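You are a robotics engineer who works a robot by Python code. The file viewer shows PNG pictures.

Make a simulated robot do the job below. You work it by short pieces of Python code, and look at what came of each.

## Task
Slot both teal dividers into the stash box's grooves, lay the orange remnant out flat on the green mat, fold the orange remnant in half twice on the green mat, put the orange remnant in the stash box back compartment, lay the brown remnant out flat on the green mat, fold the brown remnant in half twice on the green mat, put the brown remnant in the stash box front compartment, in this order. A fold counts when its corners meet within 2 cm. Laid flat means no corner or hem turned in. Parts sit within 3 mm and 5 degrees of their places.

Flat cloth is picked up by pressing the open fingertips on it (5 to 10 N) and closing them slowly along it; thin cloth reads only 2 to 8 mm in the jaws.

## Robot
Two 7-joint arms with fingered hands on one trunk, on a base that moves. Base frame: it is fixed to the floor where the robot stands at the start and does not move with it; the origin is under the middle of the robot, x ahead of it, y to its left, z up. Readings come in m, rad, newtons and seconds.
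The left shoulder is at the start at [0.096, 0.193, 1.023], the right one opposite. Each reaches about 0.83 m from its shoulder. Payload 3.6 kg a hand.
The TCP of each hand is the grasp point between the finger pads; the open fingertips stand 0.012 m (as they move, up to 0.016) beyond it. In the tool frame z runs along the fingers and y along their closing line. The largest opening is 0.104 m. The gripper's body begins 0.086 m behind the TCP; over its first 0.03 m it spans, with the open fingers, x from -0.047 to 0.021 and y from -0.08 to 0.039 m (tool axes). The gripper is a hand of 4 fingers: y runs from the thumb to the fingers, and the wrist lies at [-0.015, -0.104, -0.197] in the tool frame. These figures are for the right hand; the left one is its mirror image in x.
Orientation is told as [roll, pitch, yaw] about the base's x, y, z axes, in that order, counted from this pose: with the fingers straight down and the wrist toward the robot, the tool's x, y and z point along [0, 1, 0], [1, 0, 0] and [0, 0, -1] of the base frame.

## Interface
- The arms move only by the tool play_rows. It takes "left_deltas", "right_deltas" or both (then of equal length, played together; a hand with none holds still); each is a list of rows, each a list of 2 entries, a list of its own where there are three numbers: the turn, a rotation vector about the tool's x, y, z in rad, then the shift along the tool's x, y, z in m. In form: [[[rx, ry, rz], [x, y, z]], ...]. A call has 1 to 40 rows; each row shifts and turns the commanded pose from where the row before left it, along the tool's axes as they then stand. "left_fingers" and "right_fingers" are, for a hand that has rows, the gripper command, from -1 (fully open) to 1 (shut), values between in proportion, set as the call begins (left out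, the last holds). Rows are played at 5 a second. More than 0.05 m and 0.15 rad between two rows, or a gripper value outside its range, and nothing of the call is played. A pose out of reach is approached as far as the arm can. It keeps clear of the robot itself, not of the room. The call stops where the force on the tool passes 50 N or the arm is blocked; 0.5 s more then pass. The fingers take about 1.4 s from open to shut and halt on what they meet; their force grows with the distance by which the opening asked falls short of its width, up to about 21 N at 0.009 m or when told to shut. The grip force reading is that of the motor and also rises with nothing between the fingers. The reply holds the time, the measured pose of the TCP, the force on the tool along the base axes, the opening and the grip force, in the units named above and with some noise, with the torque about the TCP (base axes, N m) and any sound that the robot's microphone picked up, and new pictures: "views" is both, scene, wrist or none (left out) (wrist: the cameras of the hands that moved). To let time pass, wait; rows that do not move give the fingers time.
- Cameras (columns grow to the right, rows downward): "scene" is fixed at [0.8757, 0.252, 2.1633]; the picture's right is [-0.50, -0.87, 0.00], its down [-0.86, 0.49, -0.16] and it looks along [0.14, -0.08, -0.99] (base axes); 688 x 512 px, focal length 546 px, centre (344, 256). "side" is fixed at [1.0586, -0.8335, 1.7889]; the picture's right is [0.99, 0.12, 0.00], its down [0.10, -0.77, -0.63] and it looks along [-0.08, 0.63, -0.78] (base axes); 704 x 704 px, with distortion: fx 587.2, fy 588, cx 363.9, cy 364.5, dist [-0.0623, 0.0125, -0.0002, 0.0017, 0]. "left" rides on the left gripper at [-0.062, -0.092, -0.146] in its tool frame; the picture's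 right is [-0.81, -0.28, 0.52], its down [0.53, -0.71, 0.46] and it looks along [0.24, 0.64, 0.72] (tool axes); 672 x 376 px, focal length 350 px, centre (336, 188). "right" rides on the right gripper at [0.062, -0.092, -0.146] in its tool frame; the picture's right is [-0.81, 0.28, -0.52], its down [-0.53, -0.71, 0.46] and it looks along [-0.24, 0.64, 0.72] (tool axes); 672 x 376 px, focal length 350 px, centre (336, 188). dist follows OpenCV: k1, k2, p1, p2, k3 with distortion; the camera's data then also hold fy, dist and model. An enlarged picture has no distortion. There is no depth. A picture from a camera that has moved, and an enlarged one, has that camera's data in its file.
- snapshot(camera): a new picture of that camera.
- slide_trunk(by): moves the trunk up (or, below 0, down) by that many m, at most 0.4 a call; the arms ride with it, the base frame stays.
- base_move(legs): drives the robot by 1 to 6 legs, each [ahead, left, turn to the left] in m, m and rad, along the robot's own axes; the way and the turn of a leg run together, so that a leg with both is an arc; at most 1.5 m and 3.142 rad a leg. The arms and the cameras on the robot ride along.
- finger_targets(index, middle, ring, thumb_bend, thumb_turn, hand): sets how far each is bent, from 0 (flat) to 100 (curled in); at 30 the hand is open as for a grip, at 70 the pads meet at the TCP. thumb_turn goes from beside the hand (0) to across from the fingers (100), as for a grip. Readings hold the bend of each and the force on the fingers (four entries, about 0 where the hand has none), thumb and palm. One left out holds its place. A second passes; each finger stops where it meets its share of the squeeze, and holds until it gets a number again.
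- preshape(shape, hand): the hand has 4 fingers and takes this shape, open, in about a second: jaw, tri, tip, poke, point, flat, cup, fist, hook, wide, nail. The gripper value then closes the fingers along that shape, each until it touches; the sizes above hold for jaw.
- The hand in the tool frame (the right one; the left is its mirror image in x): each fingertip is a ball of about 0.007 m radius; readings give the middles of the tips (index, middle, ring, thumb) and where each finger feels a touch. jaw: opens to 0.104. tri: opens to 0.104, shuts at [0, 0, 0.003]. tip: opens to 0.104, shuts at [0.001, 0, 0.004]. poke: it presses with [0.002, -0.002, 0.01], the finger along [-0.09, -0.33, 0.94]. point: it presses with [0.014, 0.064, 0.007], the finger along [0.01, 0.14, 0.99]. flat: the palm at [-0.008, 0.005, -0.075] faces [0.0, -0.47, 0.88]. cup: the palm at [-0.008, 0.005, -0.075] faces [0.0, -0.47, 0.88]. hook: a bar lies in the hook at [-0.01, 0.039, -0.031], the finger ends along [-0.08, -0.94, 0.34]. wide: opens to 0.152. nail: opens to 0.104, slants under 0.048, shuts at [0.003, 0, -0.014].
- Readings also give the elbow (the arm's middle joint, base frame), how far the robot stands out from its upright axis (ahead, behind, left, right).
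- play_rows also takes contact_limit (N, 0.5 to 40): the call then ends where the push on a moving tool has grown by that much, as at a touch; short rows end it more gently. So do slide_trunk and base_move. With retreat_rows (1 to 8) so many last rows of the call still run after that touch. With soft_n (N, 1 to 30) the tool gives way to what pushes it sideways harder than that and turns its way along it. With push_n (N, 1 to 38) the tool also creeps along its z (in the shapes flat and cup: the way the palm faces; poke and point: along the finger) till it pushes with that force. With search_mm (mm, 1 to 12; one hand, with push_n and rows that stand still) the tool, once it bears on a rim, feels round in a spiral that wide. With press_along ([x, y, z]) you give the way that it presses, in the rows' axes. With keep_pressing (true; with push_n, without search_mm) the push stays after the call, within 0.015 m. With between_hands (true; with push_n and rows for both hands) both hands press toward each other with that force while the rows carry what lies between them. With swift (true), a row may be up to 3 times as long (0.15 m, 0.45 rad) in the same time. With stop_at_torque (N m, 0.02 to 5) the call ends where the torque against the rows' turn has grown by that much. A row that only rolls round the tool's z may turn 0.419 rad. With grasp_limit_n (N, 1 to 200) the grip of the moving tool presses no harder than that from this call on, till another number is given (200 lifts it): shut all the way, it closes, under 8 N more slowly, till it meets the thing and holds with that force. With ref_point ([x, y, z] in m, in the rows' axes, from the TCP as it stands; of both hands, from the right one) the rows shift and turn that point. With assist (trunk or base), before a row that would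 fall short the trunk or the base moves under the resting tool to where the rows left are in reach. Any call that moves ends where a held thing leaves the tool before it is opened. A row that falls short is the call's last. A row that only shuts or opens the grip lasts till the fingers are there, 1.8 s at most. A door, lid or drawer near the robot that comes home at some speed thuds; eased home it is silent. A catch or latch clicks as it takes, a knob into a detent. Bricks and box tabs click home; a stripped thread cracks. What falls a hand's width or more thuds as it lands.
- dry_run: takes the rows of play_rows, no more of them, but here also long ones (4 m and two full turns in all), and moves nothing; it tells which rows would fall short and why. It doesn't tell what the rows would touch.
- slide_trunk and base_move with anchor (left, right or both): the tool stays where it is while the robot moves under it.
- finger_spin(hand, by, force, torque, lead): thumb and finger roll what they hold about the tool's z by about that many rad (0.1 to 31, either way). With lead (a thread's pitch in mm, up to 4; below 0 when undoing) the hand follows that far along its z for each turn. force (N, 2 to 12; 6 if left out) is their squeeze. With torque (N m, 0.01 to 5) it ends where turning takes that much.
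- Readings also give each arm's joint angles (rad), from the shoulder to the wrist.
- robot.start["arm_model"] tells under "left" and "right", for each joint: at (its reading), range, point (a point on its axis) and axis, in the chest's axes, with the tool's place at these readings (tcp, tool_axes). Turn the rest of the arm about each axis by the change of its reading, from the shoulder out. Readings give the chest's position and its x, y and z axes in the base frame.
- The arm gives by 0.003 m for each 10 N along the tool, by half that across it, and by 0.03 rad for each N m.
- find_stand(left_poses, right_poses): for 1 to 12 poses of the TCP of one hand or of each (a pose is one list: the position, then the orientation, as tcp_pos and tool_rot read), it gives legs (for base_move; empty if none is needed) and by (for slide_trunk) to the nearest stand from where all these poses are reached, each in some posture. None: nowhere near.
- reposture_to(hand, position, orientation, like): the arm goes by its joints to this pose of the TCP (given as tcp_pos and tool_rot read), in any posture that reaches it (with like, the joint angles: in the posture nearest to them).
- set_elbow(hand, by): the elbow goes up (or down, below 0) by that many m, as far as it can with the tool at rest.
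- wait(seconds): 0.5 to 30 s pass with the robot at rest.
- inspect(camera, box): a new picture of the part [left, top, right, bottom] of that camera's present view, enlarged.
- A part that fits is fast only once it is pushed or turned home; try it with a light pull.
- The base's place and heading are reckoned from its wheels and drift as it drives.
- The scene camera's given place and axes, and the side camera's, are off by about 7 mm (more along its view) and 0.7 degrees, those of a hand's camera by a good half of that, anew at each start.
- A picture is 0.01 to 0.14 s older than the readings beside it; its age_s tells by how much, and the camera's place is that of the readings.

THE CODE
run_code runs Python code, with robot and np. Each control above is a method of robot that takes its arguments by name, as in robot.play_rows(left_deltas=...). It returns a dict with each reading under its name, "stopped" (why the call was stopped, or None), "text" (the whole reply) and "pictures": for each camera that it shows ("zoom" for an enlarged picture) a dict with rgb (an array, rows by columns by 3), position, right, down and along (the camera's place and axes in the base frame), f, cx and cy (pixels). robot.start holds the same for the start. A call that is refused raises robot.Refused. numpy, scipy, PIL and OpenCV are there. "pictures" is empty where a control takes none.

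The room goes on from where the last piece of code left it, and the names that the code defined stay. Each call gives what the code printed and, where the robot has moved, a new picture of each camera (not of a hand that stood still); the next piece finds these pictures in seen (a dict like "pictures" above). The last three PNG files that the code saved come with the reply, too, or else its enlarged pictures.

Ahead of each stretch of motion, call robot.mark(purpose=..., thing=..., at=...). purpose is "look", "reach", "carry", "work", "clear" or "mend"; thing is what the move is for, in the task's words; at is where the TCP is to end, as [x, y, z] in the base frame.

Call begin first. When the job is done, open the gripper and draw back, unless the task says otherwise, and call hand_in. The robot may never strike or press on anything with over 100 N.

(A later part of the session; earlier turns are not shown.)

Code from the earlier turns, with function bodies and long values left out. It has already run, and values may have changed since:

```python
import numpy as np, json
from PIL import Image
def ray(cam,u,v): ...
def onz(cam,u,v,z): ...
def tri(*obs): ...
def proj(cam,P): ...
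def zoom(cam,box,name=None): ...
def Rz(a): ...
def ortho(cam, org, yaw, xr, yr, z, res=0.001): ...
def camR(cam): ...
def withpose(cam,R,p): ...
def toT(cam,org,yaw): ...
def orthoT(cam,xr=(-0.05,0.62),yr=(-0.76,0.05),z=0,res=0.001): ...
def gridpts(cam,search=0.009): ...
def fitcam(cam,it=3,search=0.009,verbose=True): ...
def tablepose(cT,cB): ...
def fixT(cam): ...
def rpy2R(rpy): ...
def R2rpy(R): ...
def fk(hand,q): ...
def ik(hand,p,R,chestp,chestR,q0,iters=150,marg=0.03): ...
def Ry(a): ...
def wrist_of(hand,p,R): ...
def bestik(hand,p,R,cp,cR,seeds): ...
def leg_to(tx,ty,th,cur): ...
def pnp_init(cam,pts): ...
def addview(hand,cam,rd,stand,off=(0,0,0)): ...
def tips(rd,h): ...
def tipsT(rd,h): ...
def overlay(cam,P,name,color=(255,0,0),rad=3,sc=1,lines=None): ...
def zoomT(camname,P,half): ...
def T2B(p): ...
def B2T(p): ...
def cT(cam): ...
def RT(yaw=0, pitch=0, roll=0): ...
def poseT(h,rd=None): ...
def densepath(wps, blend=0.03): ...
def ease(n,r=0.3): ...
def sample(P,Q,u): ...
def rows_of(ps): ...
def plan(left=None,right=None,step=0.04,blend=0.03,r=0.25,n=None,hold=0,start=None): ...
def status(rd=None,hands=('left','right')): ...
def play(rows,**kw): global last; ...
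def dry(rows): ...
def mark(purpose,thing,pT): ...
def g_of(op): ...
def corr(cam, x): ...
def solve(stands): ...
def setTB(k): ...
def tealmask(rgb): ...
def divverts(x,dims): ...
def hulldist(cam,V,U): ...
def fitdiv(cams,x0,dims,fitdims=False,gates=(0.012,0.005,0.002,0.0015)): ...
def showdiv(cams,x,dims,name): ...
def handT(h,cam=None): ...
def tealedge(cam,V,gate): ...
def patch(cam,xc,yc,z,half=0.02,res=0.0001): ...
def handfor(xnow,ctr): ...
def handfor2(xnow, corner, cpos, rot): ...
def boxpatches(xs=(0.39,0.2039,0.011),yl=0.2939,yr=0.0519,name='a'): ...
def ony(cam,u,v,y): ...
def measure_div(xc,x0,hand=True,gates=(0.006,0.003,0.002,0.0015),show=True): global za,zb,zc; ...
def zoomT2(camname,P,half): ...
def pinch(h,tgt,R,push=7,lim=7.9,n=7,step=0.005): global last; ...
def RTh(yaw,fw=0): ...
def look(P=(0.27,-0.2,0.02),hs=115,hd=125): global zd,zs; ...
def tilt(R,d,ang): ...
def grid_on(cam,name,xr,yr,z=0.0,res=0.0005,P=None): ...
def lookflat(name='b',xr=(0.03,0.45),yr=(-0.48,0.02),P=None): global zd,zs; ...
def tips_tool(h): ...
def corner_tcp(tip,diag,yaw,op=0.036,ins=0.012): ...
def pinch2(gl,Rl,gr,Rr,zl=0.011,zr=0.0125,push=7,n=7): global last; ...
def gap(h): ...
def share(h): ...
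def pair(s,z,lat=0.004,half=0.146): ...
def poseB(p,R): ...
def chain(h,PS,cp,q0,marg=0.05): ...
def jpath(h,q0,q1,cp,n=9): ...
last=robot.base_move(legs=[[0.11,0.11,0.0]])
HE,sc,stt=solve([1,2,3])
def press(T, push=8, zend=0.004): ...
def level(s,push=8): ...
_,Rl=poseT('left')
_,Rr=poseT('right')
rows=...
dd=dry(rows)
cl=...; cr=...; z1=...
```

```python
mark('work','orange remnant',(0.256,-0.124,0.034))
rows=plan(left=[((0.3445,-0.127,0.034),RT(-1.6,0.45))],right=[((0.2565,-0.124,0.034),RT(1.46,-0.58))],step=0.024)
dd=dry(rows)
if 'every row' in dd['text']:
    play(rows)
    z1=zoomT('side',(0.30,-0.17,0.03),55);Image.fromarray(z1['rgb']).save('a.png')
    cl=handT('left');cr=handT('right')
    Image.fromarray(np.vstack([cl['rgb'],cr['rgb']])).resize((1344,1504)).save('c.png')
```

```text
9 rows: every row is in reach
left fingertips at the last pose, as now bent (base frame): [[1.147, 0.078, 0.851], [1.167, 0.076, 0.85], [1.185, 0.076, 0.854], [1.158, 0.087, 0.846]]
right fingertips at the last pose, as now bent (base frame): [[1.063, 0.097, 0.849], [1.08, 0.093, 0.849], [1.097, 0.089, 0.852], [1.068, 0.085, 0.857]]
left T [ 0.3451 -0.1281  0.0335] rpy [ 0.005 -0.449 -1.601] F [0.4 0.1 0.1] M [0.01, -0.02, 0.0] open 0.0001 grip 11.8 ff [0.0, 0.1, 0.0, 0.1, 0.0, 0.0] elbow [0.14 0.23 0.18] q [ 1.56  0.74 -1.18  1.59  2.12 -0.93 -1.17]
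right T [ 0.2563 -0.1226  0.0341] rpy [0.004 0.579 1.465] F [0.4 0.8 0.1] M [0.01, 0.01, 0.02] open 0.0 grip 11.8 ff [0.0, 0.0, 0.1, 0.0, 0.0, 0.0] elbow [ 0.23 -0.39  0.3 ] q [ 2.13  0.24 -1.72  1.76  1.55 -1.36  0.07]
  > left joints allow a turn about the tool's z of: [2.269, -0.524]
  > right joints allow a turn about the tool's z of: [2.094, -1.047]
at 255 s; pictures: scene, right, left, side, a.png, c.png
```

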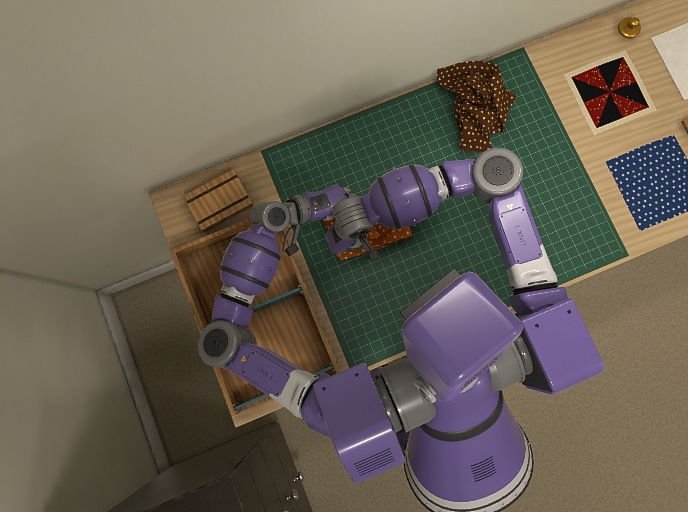

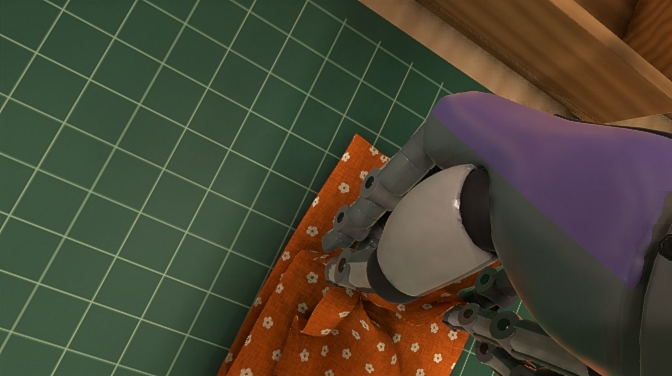

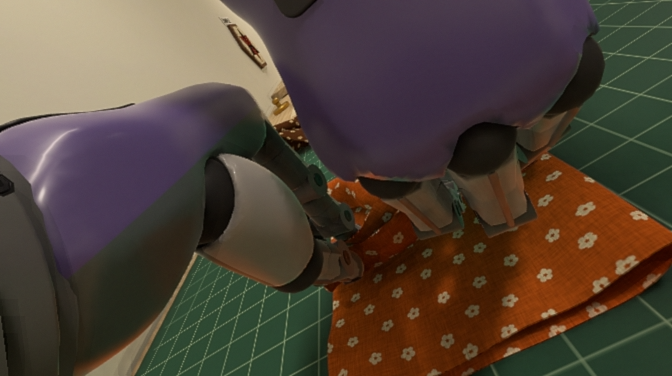

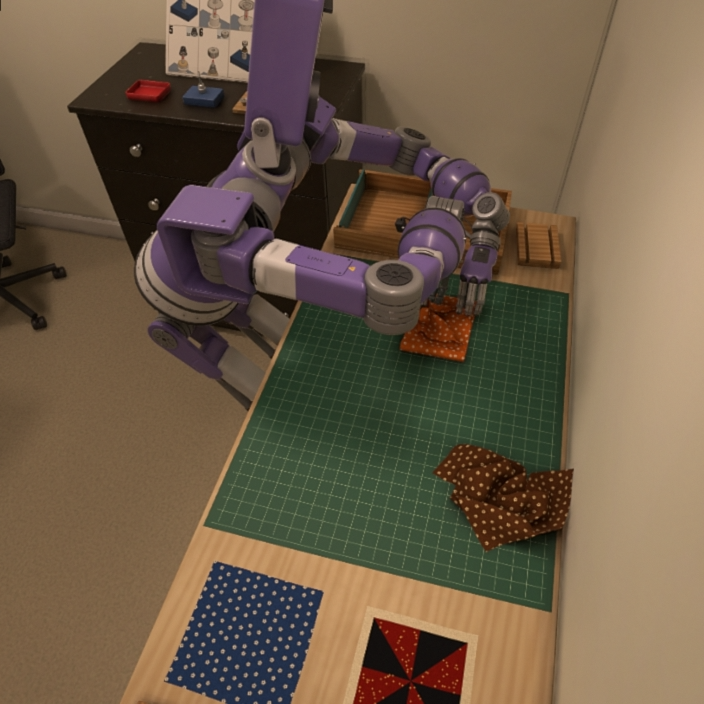

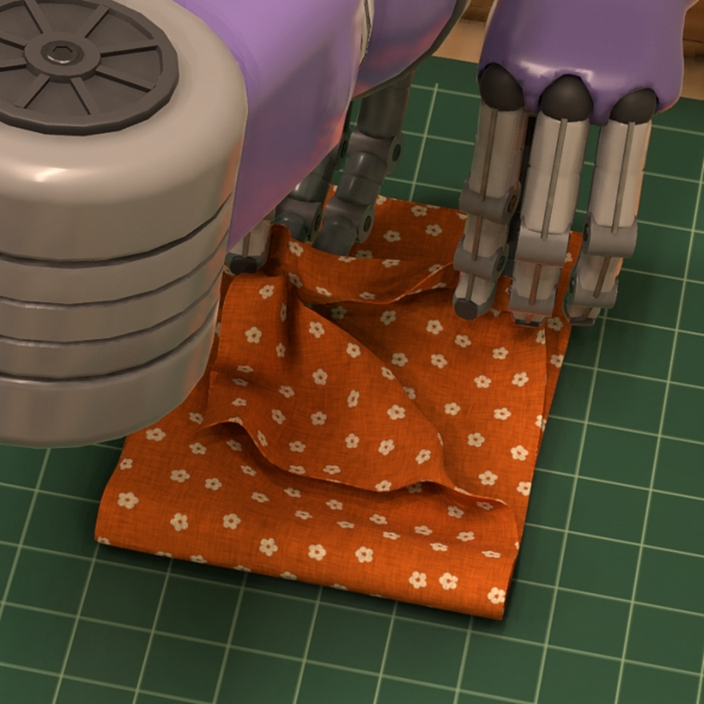

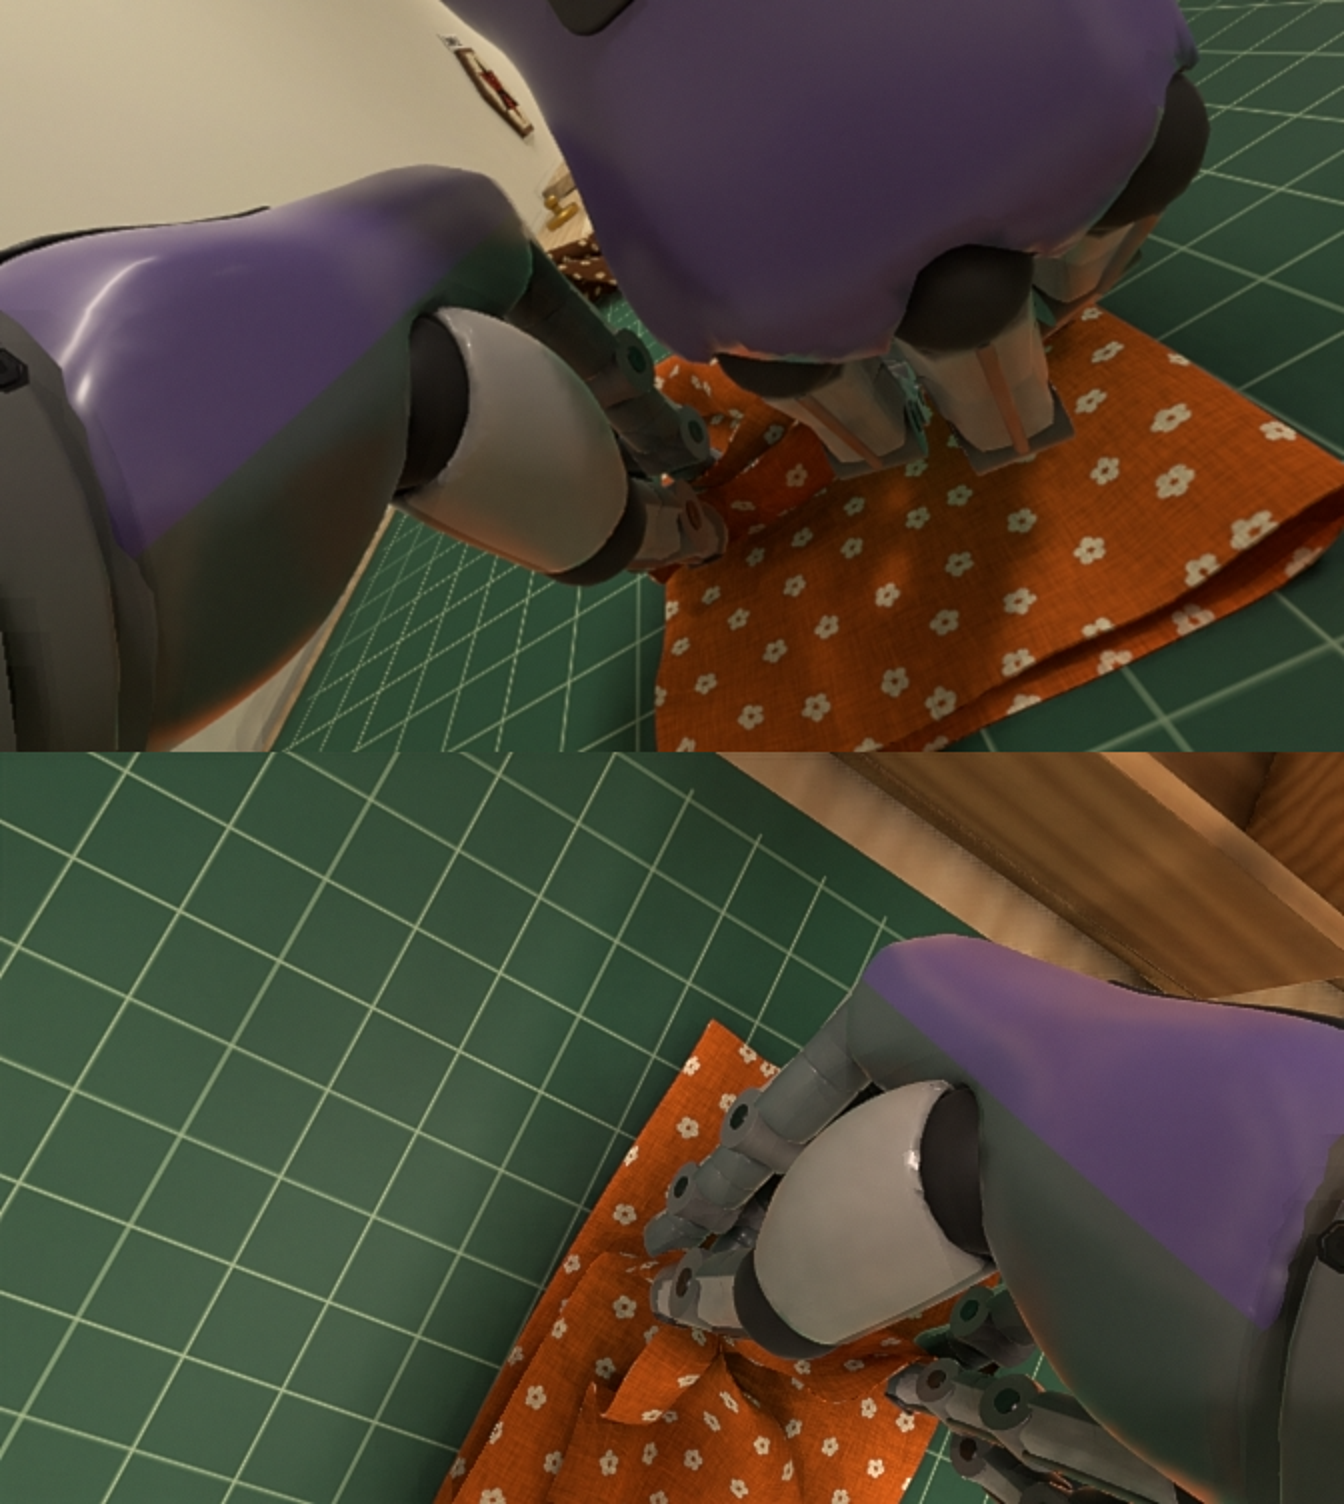

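```python
print('fold near',onz(z1,95,535,0.005),'fold far',onz(z1,504,612,0.005))
print('left near',onz(cr,712/2,(1021-752)/2,0.01))
```

```text
fold near [ 0.2272 -0.2473  0.005 ] fold far [ 0.3653 -0.2472  0.005 ]
left near [ 0.2392 -0.0608  0.01  ]
at 255 s; pictures: none, as the robot has not moved
```

```python
_,Rl=poseT('left');_,Rr=poseT('right')
mark('clear','orange remnant',(0.245,-0.11,0.10))
play(plan(left=[((0.345,-0.121,0.033),Rl)],right=[((0.2555,-0.118,0.033),Rr)],n=2,r=0))
play(plan(left=[((0.345,-0.118,0.038),Rl)],right=[((0.2555,-0.115,0.04),Rr)],n=3,r=0),left_fingers=g_of(0.035),right_fingers=g_of(0.035))
rows=plan(left=[((0.347,-0.105,0.07),Rl),((0.36,-0.06,0.13),RT(-1.55,0.25))],right=[((0.254,-0.104,0.07),Rr),((0.225,-0.14,0.115),RT(1.3,-0.15))],step=0.028,blend=0.02)
dd=dry(rows)
if 'every row' in dd['text']:
    play(rows)
    z1=zoomT('side',(0.30,-0.16,0.02),55);Image.fromarray(z1['rgb']).save('a.png')
    z3=zoomT('scene',(0.30,-0.16,0.02),60);Image.fromarray(z3['rgb']).save('b.png')
    cl=handT('left');cr=handT('right')
    Image.fromarray(np.vstack([cl['rgb'],cr['rgb']])).resize((1344,1504)).save('c.png')
```

```text
left T [ 0.3448 -0.1219  0.0323] rpy [ 0.005 -0.449 -1.599] F [-1.9 -0.4 -0.2] M [0.01, 0.0, 0.02] open 0.0001 grip 12.0 ff [0.1, 0.0, 0.0, 0.0, 0.0, 0.0] elbow [0.13 0.24 0.18] q [ 1.56  0.75 -1.17  1.59  2.13 -0.94 -1.18]
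right T [ 0.2553 -0.1192  0.034 ] rpy [0.004 0.579 1.465] F [0.9 0.7 0.5] M [-0.01, 0.02, 0.01] open 0.0 grip 11.7 ff [0.0, 0.0, 0.0, 0.0, 0.0, 0.0] elbow [ 0.23 -0.38  0.3 ] q [ 2.13  0.23 -1.72  1.75  1.55 -1.36  0.07]
  > left joints allow a turn about the tool's z of: [2.269, -0.524]
  > right joints allow a turn about the tool's z of: [2.094, -1.047]
left T [ 0.3454 -0.1153  0.0378] rpy [ 0.007 -0.449 -1.599] F [-0.6 -0.3 -0.3] M [0.0, -0.01, -0.02] open 0.033 grip 0.1 ff [0.0, 0.0, 0.0, 0.1, 0.0, 0.1] elbow [0.13 0.24 0.18] q [ 1.56  0.76 -1.16  1.6   2.14 -0.95 -1.18]
right T [ 0.2555 -0.1142  0.039 ] rpy [0.004 0.579 1.465] F [0.7 0.1 0.4] M [0.03, 0.0, 0.0] open 0.0339 grip 0.1 ff [0.1, 0.0, 0.0, 0.0, 0.0, 0.0] elbow [ 0.23 -0.38  0.3 ] q [ 2.13  0.21 -1.7   1.74  1.56 -1.37  0.07]
  > left joints allow a turn about the tool's z of: [2.269, -0.524]
  > right joints allow a turn about the tool's z of: [2.094, -1.047]
9 rows: every row is in reach
left fingertips at the last pose, as now bent (base frame): [[1.172, 0.12, 0.953], [1.189, 0.118, 0.953], [1.206, 0.117, 0.957], [1.184, 0.169, 0.941]]
right fingertips at the last pose, as now bent (base frame): [[1.04, 0.106, 0.927], [1.056, 0.1, 0.927], [1.072, 0.095, 0.93], [1.026, 0.058, 0.935]]
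left T [ 0.3613 -0.0603  0.1306] rpy [-0.011 -0.253 -1.552] F [ 0.9 -0.2  1.1] M [-0.02, 0.01, -0.01] open 0.0335 grip 0.1 ff [0.1, 0.0, 0.1, 0.0, 0.0, 0.0] elbow [0.14 0.26 0.25] q [ 1.86  0.84 -1.19  1.62  2.09 -1.16 -0.91]
right T [ 0.2239 -0.1413  0.1143] rpy [-0.004  0.151  1.303] F [-0.5 -0.1 -0.6] M [-0.01, 0.04, 0.04] open 0.0342 grip 0.0 ff [0.0, 0.1, 0.0, 0.0, 0.0, 0.0] elbow [ 0.19 -0.5   0.31] q [ 2.17  0.63 -1.51  2.21  1.5  -1.14  0.3 ]
  > left joints allow a turn about the tool's z of: [2.269, -3.491]
  > right joints allow a turn about the tool's z of: [3.142, -3.316]
at 259 s; pictures: scene, right, left, side, a.png, b.png, c.png
```

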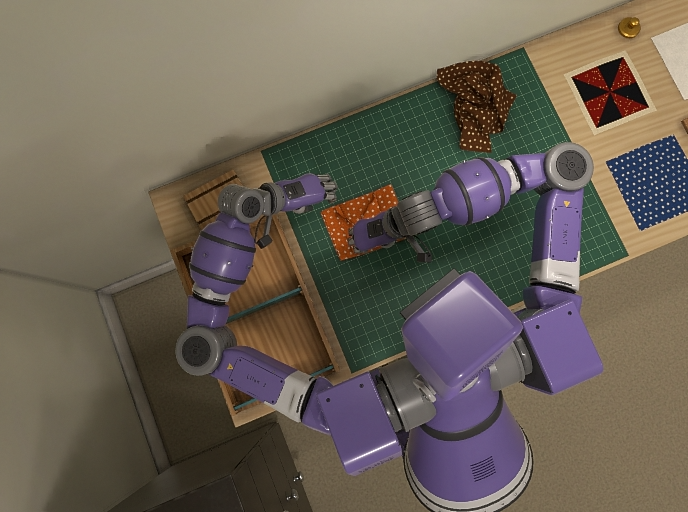

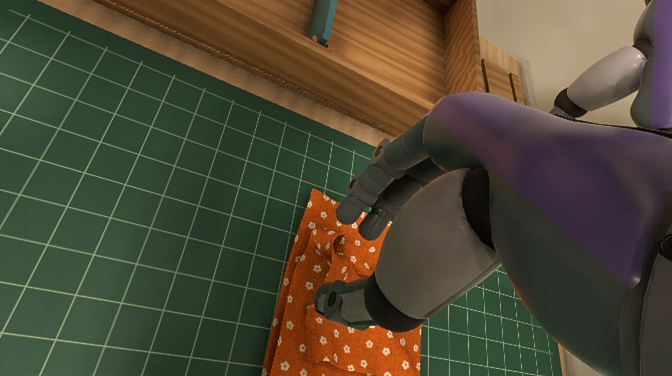

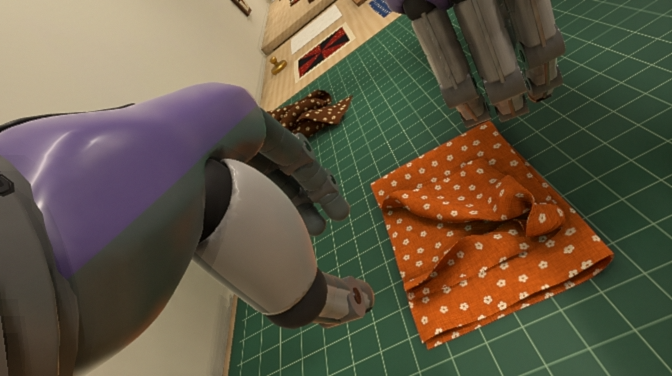

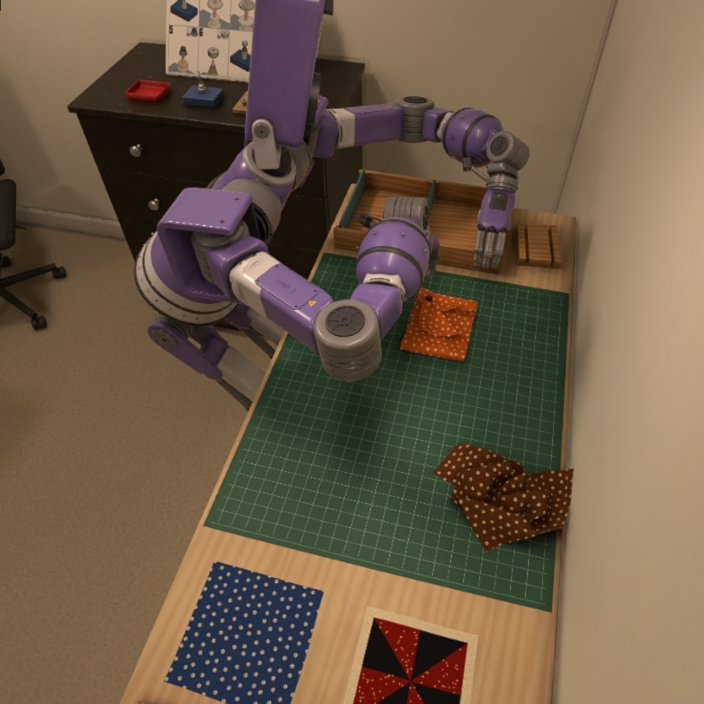

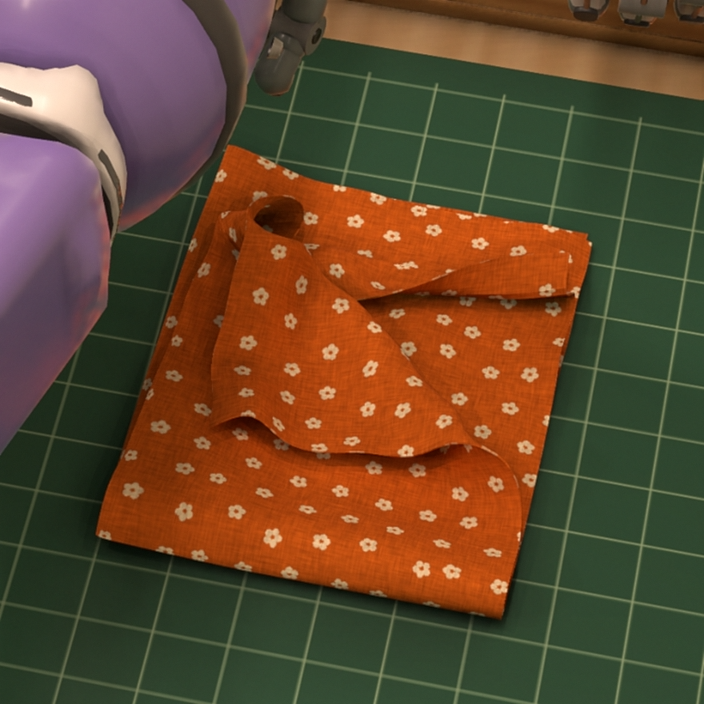

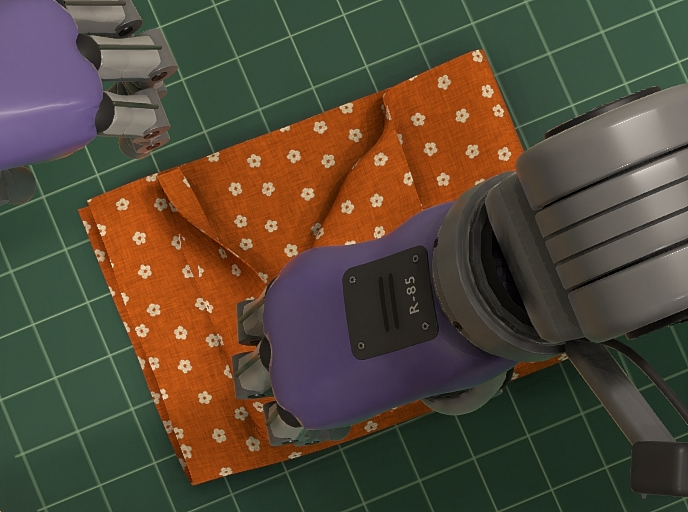

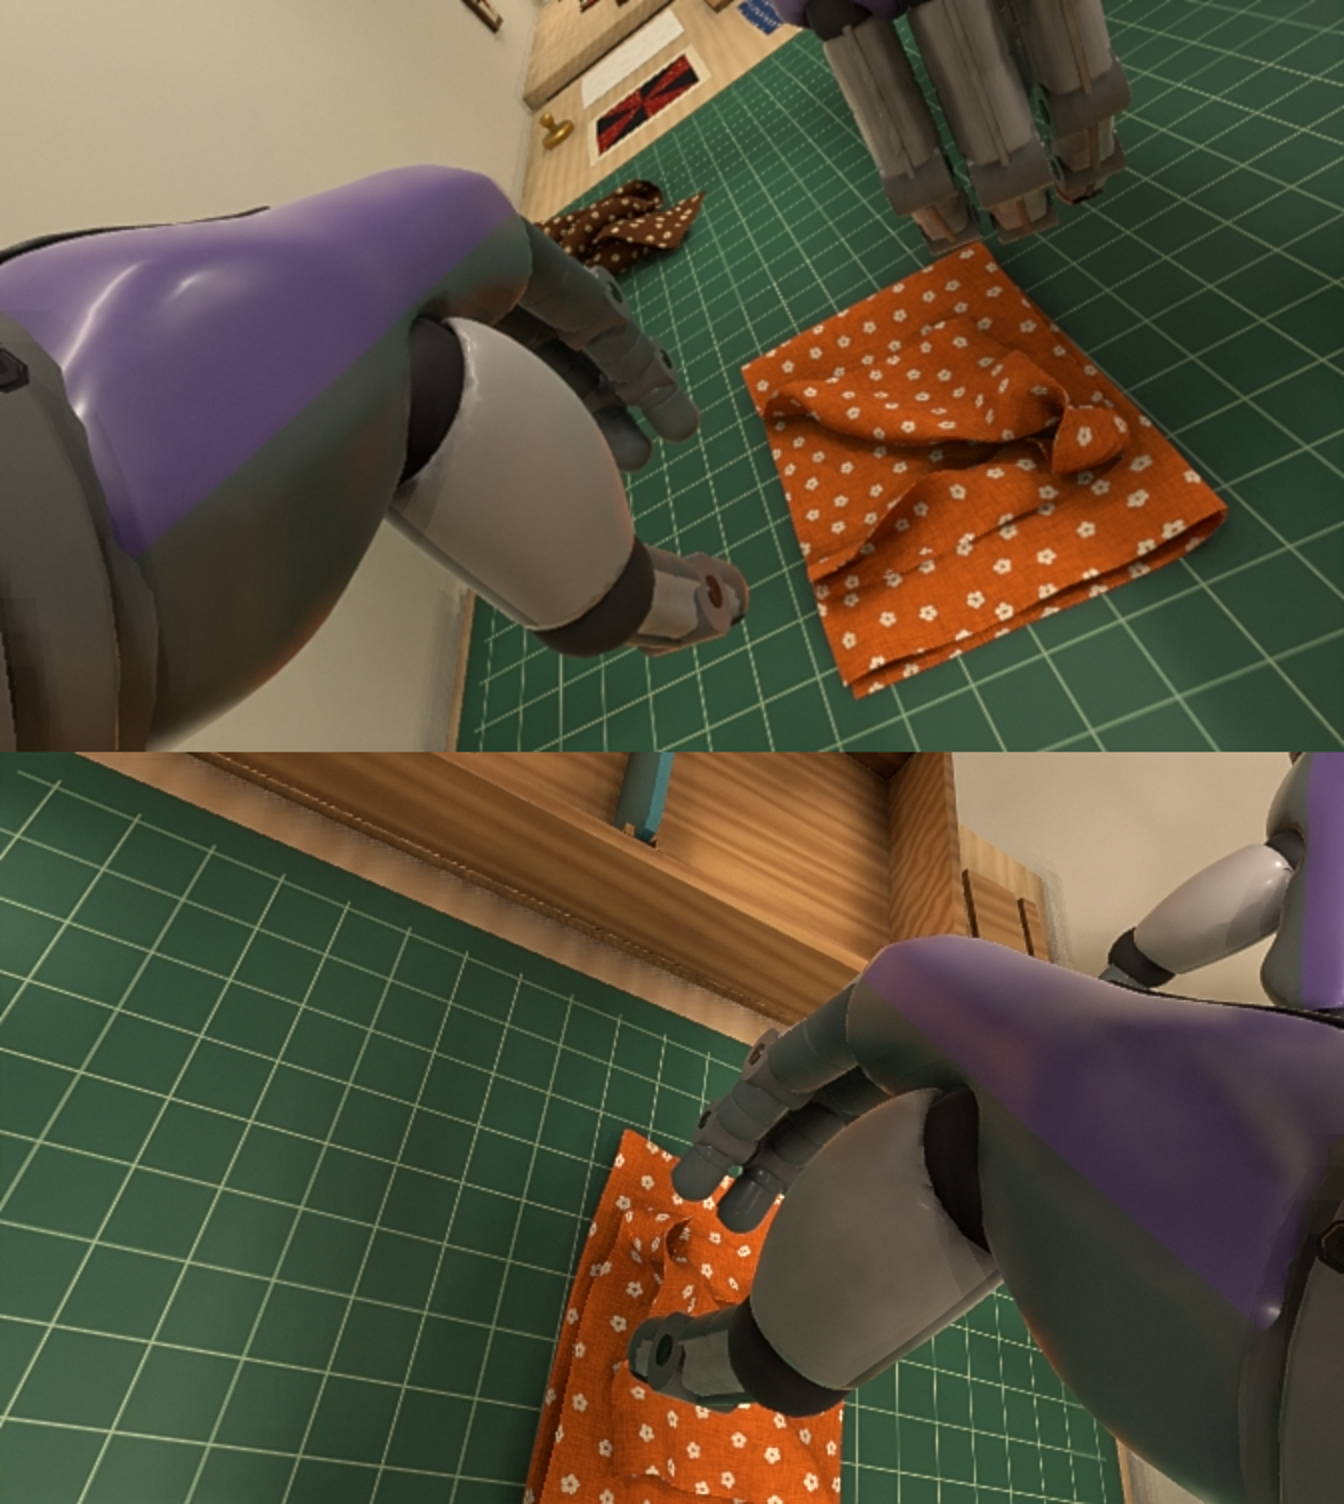

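```python
zl=cT(corr(robot.inspect(camera='left',box=[340,120,640,288])['pictures']['zoom'],HE['left']))
zl2=cT(corr(robot.inspect(camera='left',box=[370,210,620,350])['pictures']['zoom'],HE['left']))
Image.fromarray(np.vstack([zl['rgb'],zl2['rgb']])).resize((1344,1504),Image.LANCZOS).save('c.png')
z4=zoomT('side',(0.30,-0.14,0.02),38);Image.fromarray(z4['rgb']).resize((1408,1408),Image.LANCZOS).save('a.png')
```

```text
at 259 s; pictures: c.png, a.png
```

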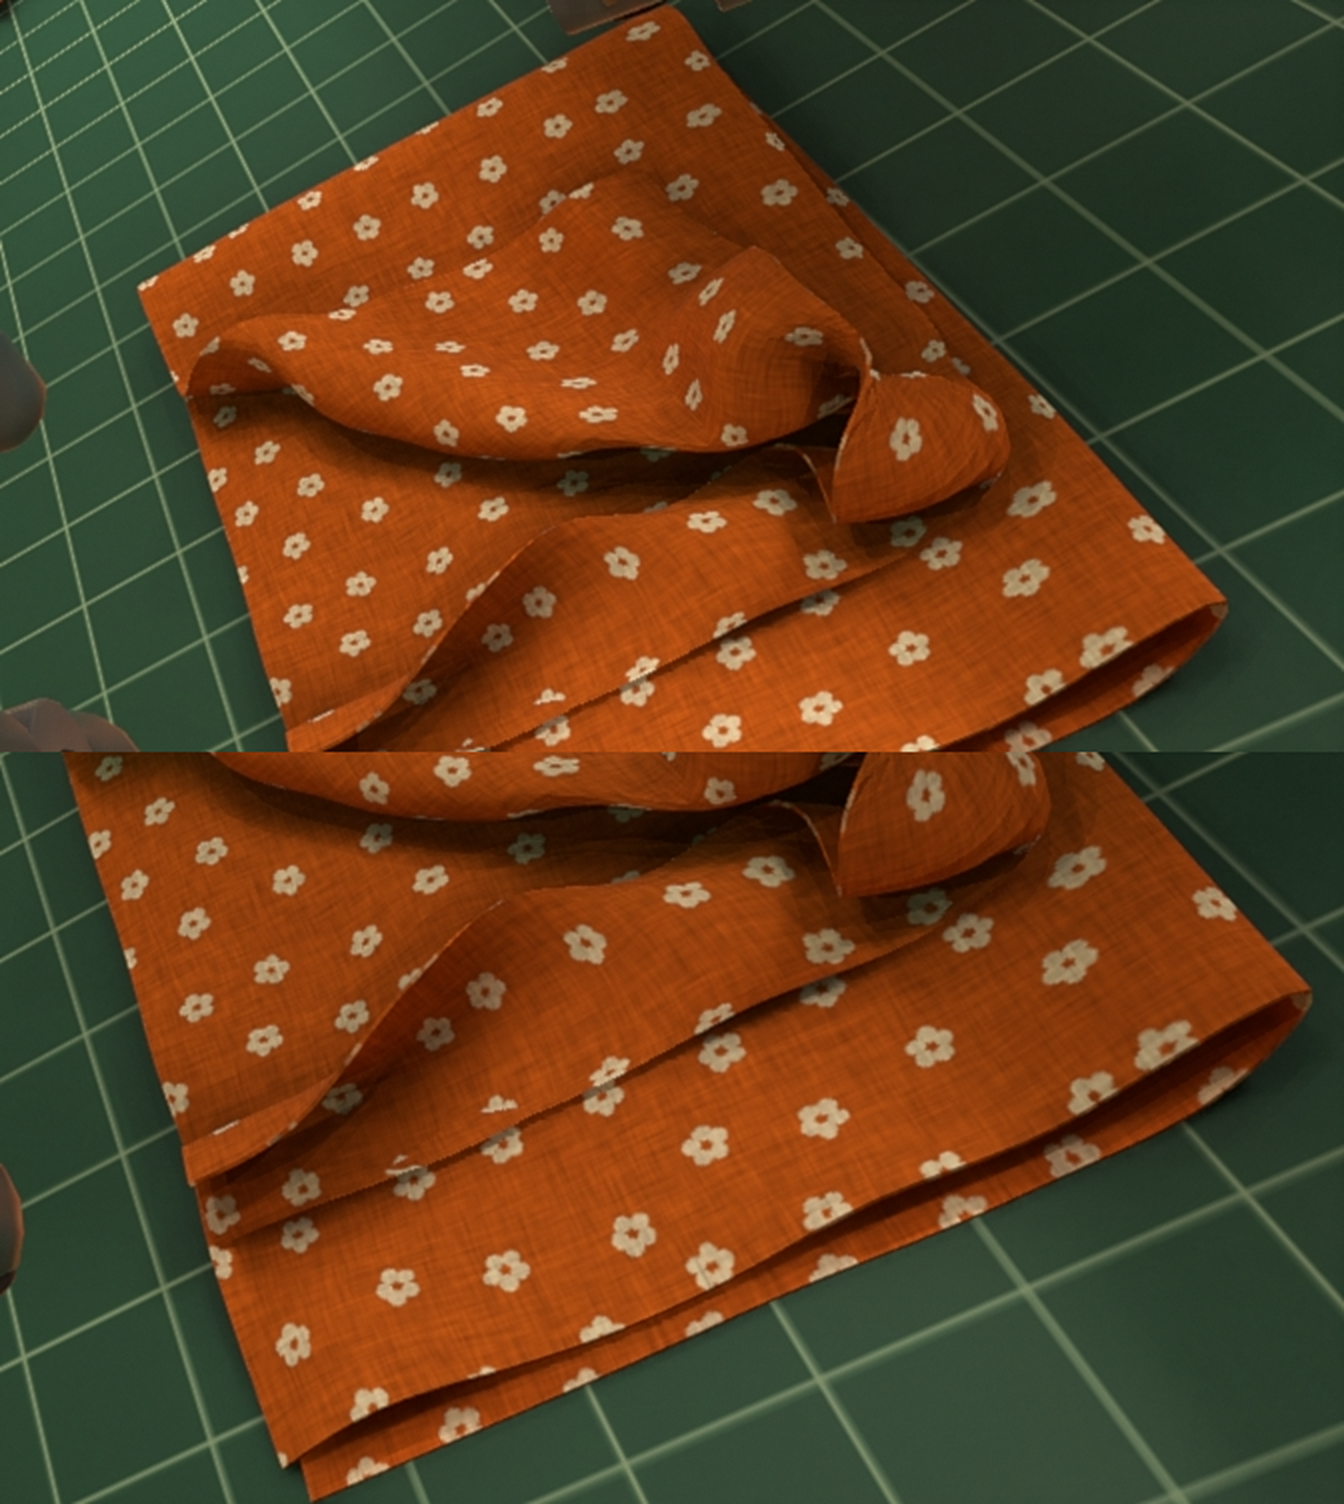

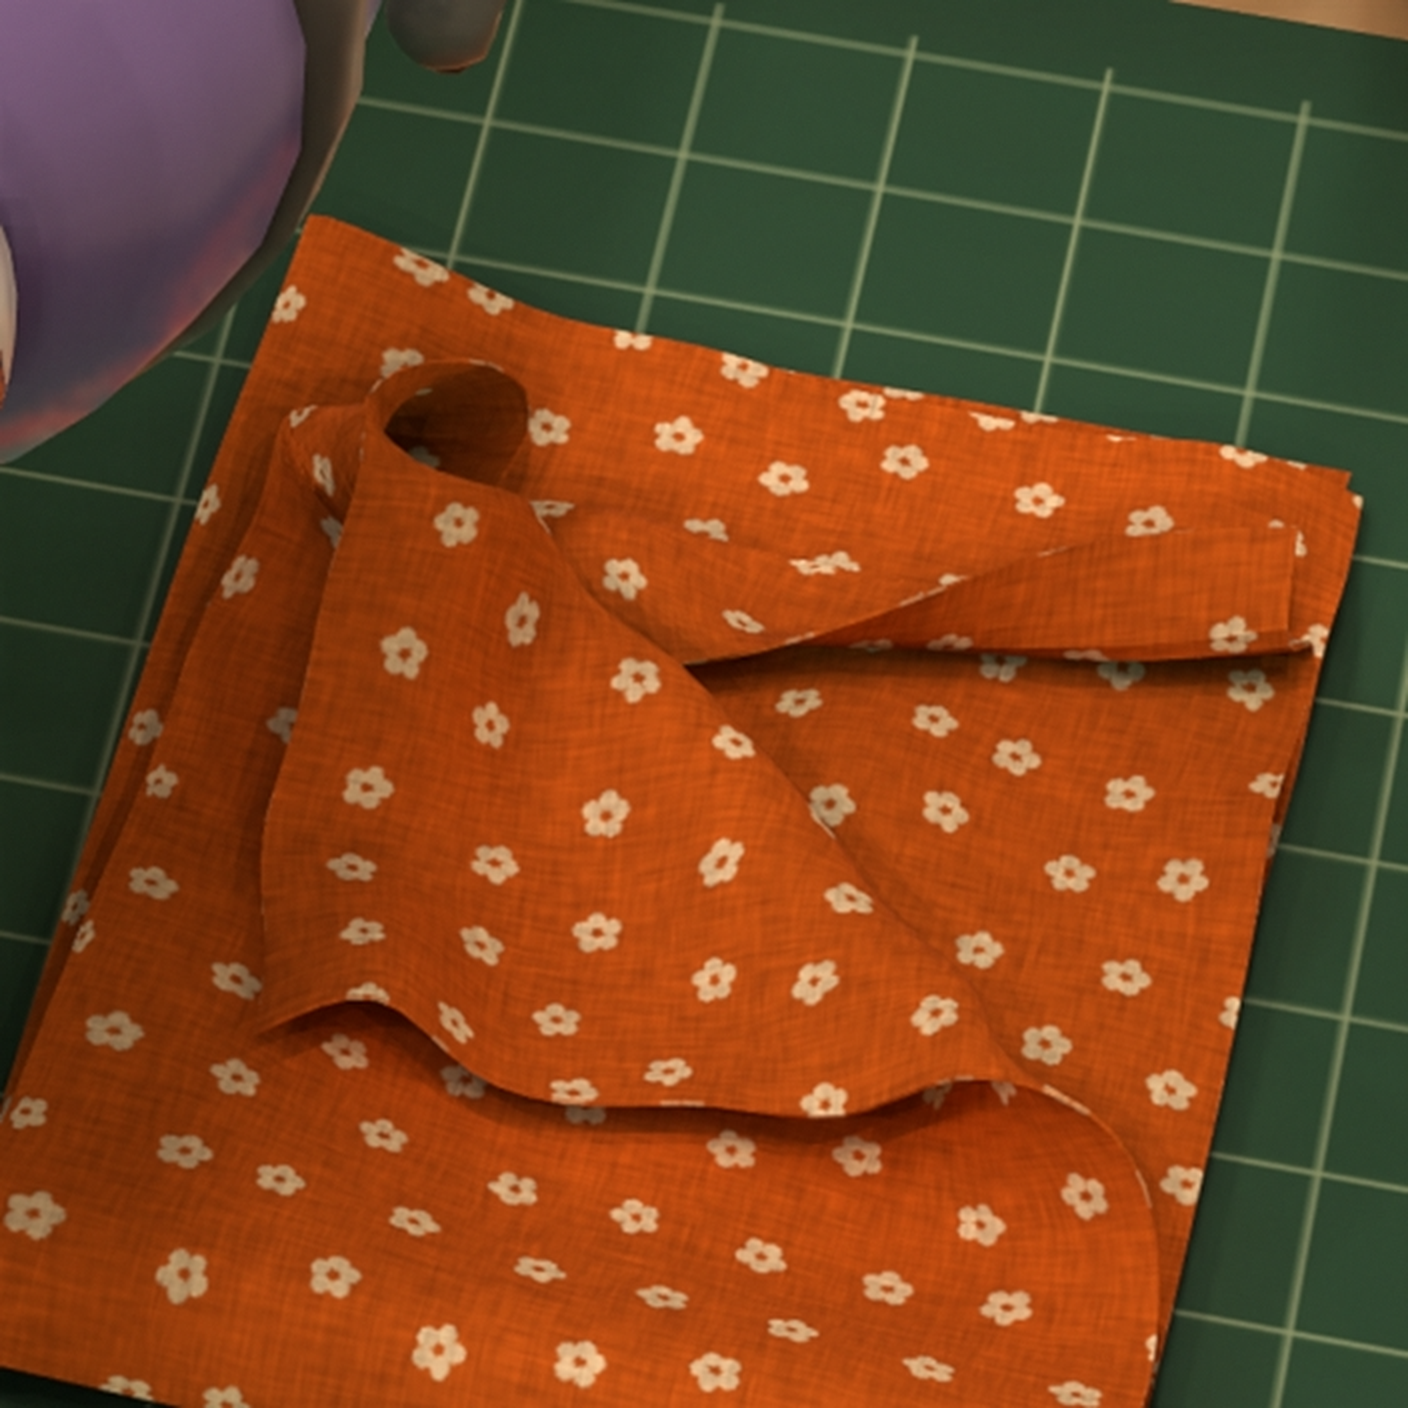

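```python
def T2(a,b,c2=None): 
    p,e=tri((z4,a[0]/2,a[1]/2),(c2 or zl,b[0]/2,b[1]/2));return p.round(4),e[0]
print('B tip',onz(z4,255/2,1035/2,0.008))
print('fl(362,932)',T2((362,932),(684,272)))
print('fl(351,867)',T2((351,867),(711,291)))
print('fl(368,787)',T2((368,787),(805,337)))
print('fl(481,944)',T2((481,944),(626,228)),T2((481,944),(591,301)))
print('fl(368,992)',T2((368,992),(583,190)))
print('cone tip',T2((527,420),(835,520)))
print('cone fl',T2((302,412),(985,410)))
print('C tip',T2((1298,528),(190,1185-752),zl2),T2((1310,648),(185,1145-752),zl2))
print('crease far',onz(zl2,230/2,(1245-752)/2,0.004),'crease near',onz(zl2,950/2,(925-752)/2,0.005))
print('flap crest',T2((800,645),(520,893-752),zl2))
print('L1 crease end',T2((1150,1200),(190,385)))
print('base far corner',onz(z4,1361/2,497/2,0.003),onz(z4,1350/2,472/2,0.001))
```

```text
B tip [ 0.2557 -0.1937  0.008 ]
fl(362,932) (array([ 0.2627, -0.172 ,  0.0057]), 0.002)
fl(351,867) (array([ 0.2604, -0.1632,  0.0068]), 0.0011)
fl(368,787) (array([ 0.2561, -0.1454,  0.0029]), 0.0046)
fl(481,944) (array([ 0.2726, -0.1795,  0.0162]), 0.0071) (array([ 0.2788, -0.1741,  0.0093]), 0.0004)
fl(368,992) (array([ 0.268 , -0.1934,  0.0187]), 0.0005)
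cone tip (array([ 0.2697, -0.0967,  0.0197]), 0.0004)
cone fl (array([ 0.2425, -0.102 ,  0.0198]), 0.0004)
C tip (array([ 0.3638, -0.0981,  0.0251]), 0.0005) (array([ 0.3664, -0.1104,  0.0172]), 0.002)
crease far [ 0.3666 -0.1009  0.004 ] crease near [ 0.2593 -0.0953  0.005 ]
flap crest (array([ 0.3063, -0.1232,  0.0163]), 0.0022)
L1 crease end (array([ 0.3608, -0.2037,  0.0187]), 0.0013)
base far corner [ 0.3713 -0.0685  0.003 ] [ 0.3694 -0.0624  0.001 ]
at 259 s; pictures: none, as the robot has not moved
```

```python
Rk=RT(-1.6,-0.08)
mark('mend','orange remnant',(0.329,-0.05,0.021))
rows=plan(left=[((0.333,-0.084,0.07),Rk),((0.329,-0.087,0.0215),Rk)],step=0.02,blend=0.02)
dd=dry(rows)
if 'every row' in dd['text']:
    play(rows,left_fingers=g_of(0.085))
    print(tipsT(last,'left'))
    z4=zoomT('side',(0.30,-0.13,0.02),45);Image.fromarray(z4['rgb']).save('a.png')
    cl=handT('left');Image.fromarray(cl['rgb']).resize((1344,752)).save('c.png')
```

```text
10 rows: every row is in reach
left fingertips at the last pose, as now bent (base frame): [[1.136, 0.099, 0.835], [1.153, 0.097, 0.836], [1.17, 0.094, 0.84], [1.15, 0.148, 0.841]]
left T [ 0.3293 -0.088   0.0227] rpy [-0.003  0.08  -1.605] F [-0.3 -0.2  0. ] M [-0.01, -0.01, 0.0] open 0.0865 grip 0.0 ff [0.1, 0.0, 0.0, 0.1, 0.0, 0.0] elbow [0.16 0.23 0.23] q [ 1.85  0.72 -1.42  1.73  1.71 -1.12 -0.69]
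  > left joints allow a turn about the tool's z of: [2.618, -1.047]
[[ 0.3214 -0.1362  0.0149]
 [ 0.3382 -0.1365  0.015 ]
 [ 0.3541 -0.1393  0.0184]
 [ 0.331  -0.0377  0.0236]]
at 262 s; pictures: scene, left, side, a.png, c.png
```

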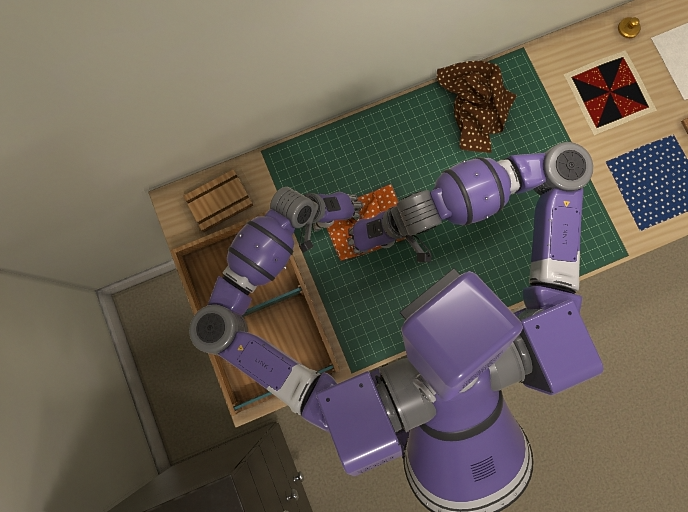

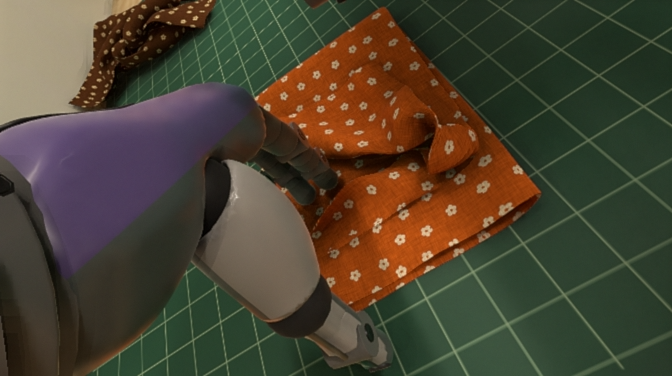

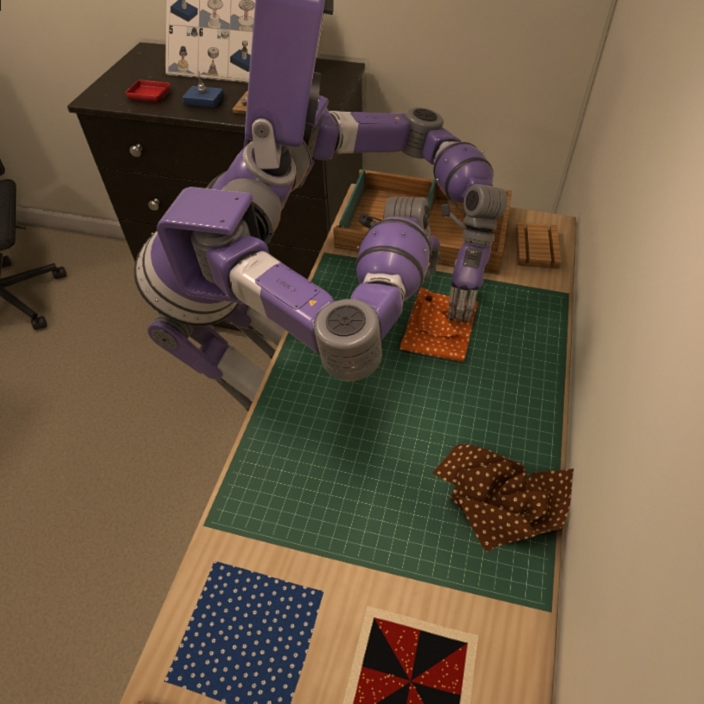

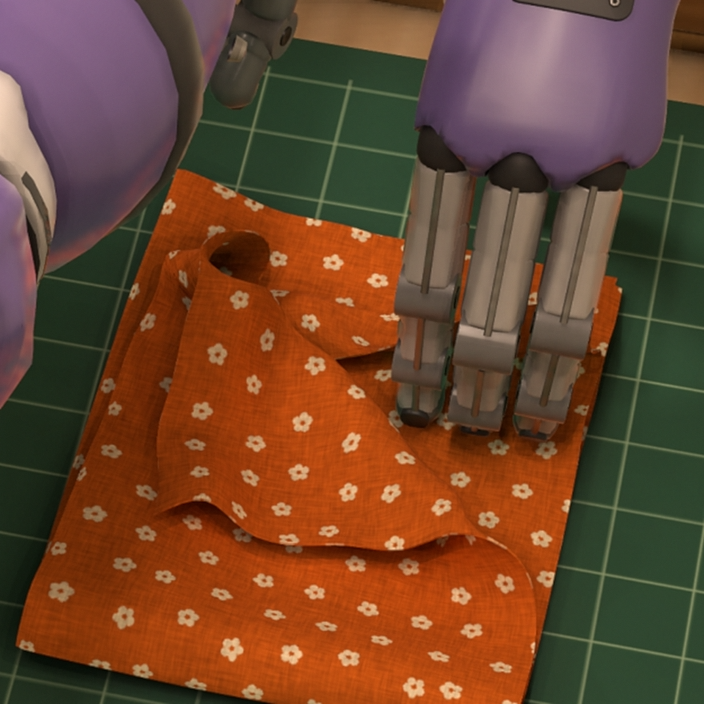

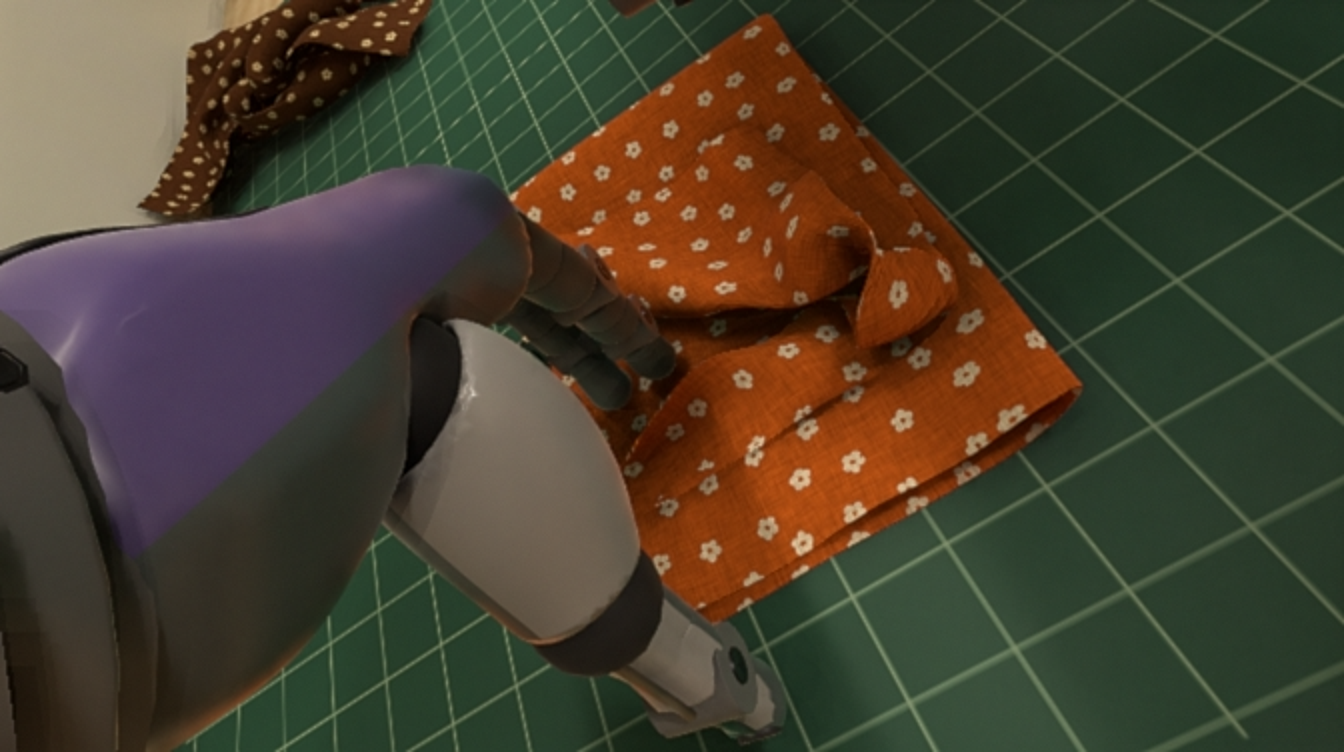

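```python
play(plan(left=[((0.330,-0.078,0.0195),Rk),((0.332,-0.051,0.018),Rk)],n=7,r=0.1,blend=0.004),left_fingers=g_of(0.03))
print(tipsT(last,'left'))
z4=zoomT('side',(0.30,-0.13,0.02),45);Image.fromarray(z4['rgb']).save('a.png')
cl=handT('left');Image.fromarray(cl['rgb']).resize((1344,752)).save('c.png')
```

```text
left T [ 0.3307 -0.0508  0.0169] rpy [ 0.008  0.076 -1.592] F [ 0.  -0.9  1. ] M [-0.06, 0.01, 0.01] open 0.0286 grip 0.0 ff [0.0, 0.0, 0.0, 0.1, 0.0, 0.1] elbow [0.15 0.25 0.23] q [ 1.82  0.81 -1.39  1.74  1.74 -1.13 -0.78]
  > left joints allow a turn about the tool's z of: [2.443, -1.571]
[[ 0.3244 -0.0725  0.011 ]
 [ 0.3403 -0.0726  0.0111]
 [ 0.3573 -0.0741  0.0152]
 [ 0.3307 -0.0276  0.0148]]
at 263 s; pictures: scene, left, side, a.png, c.png
```

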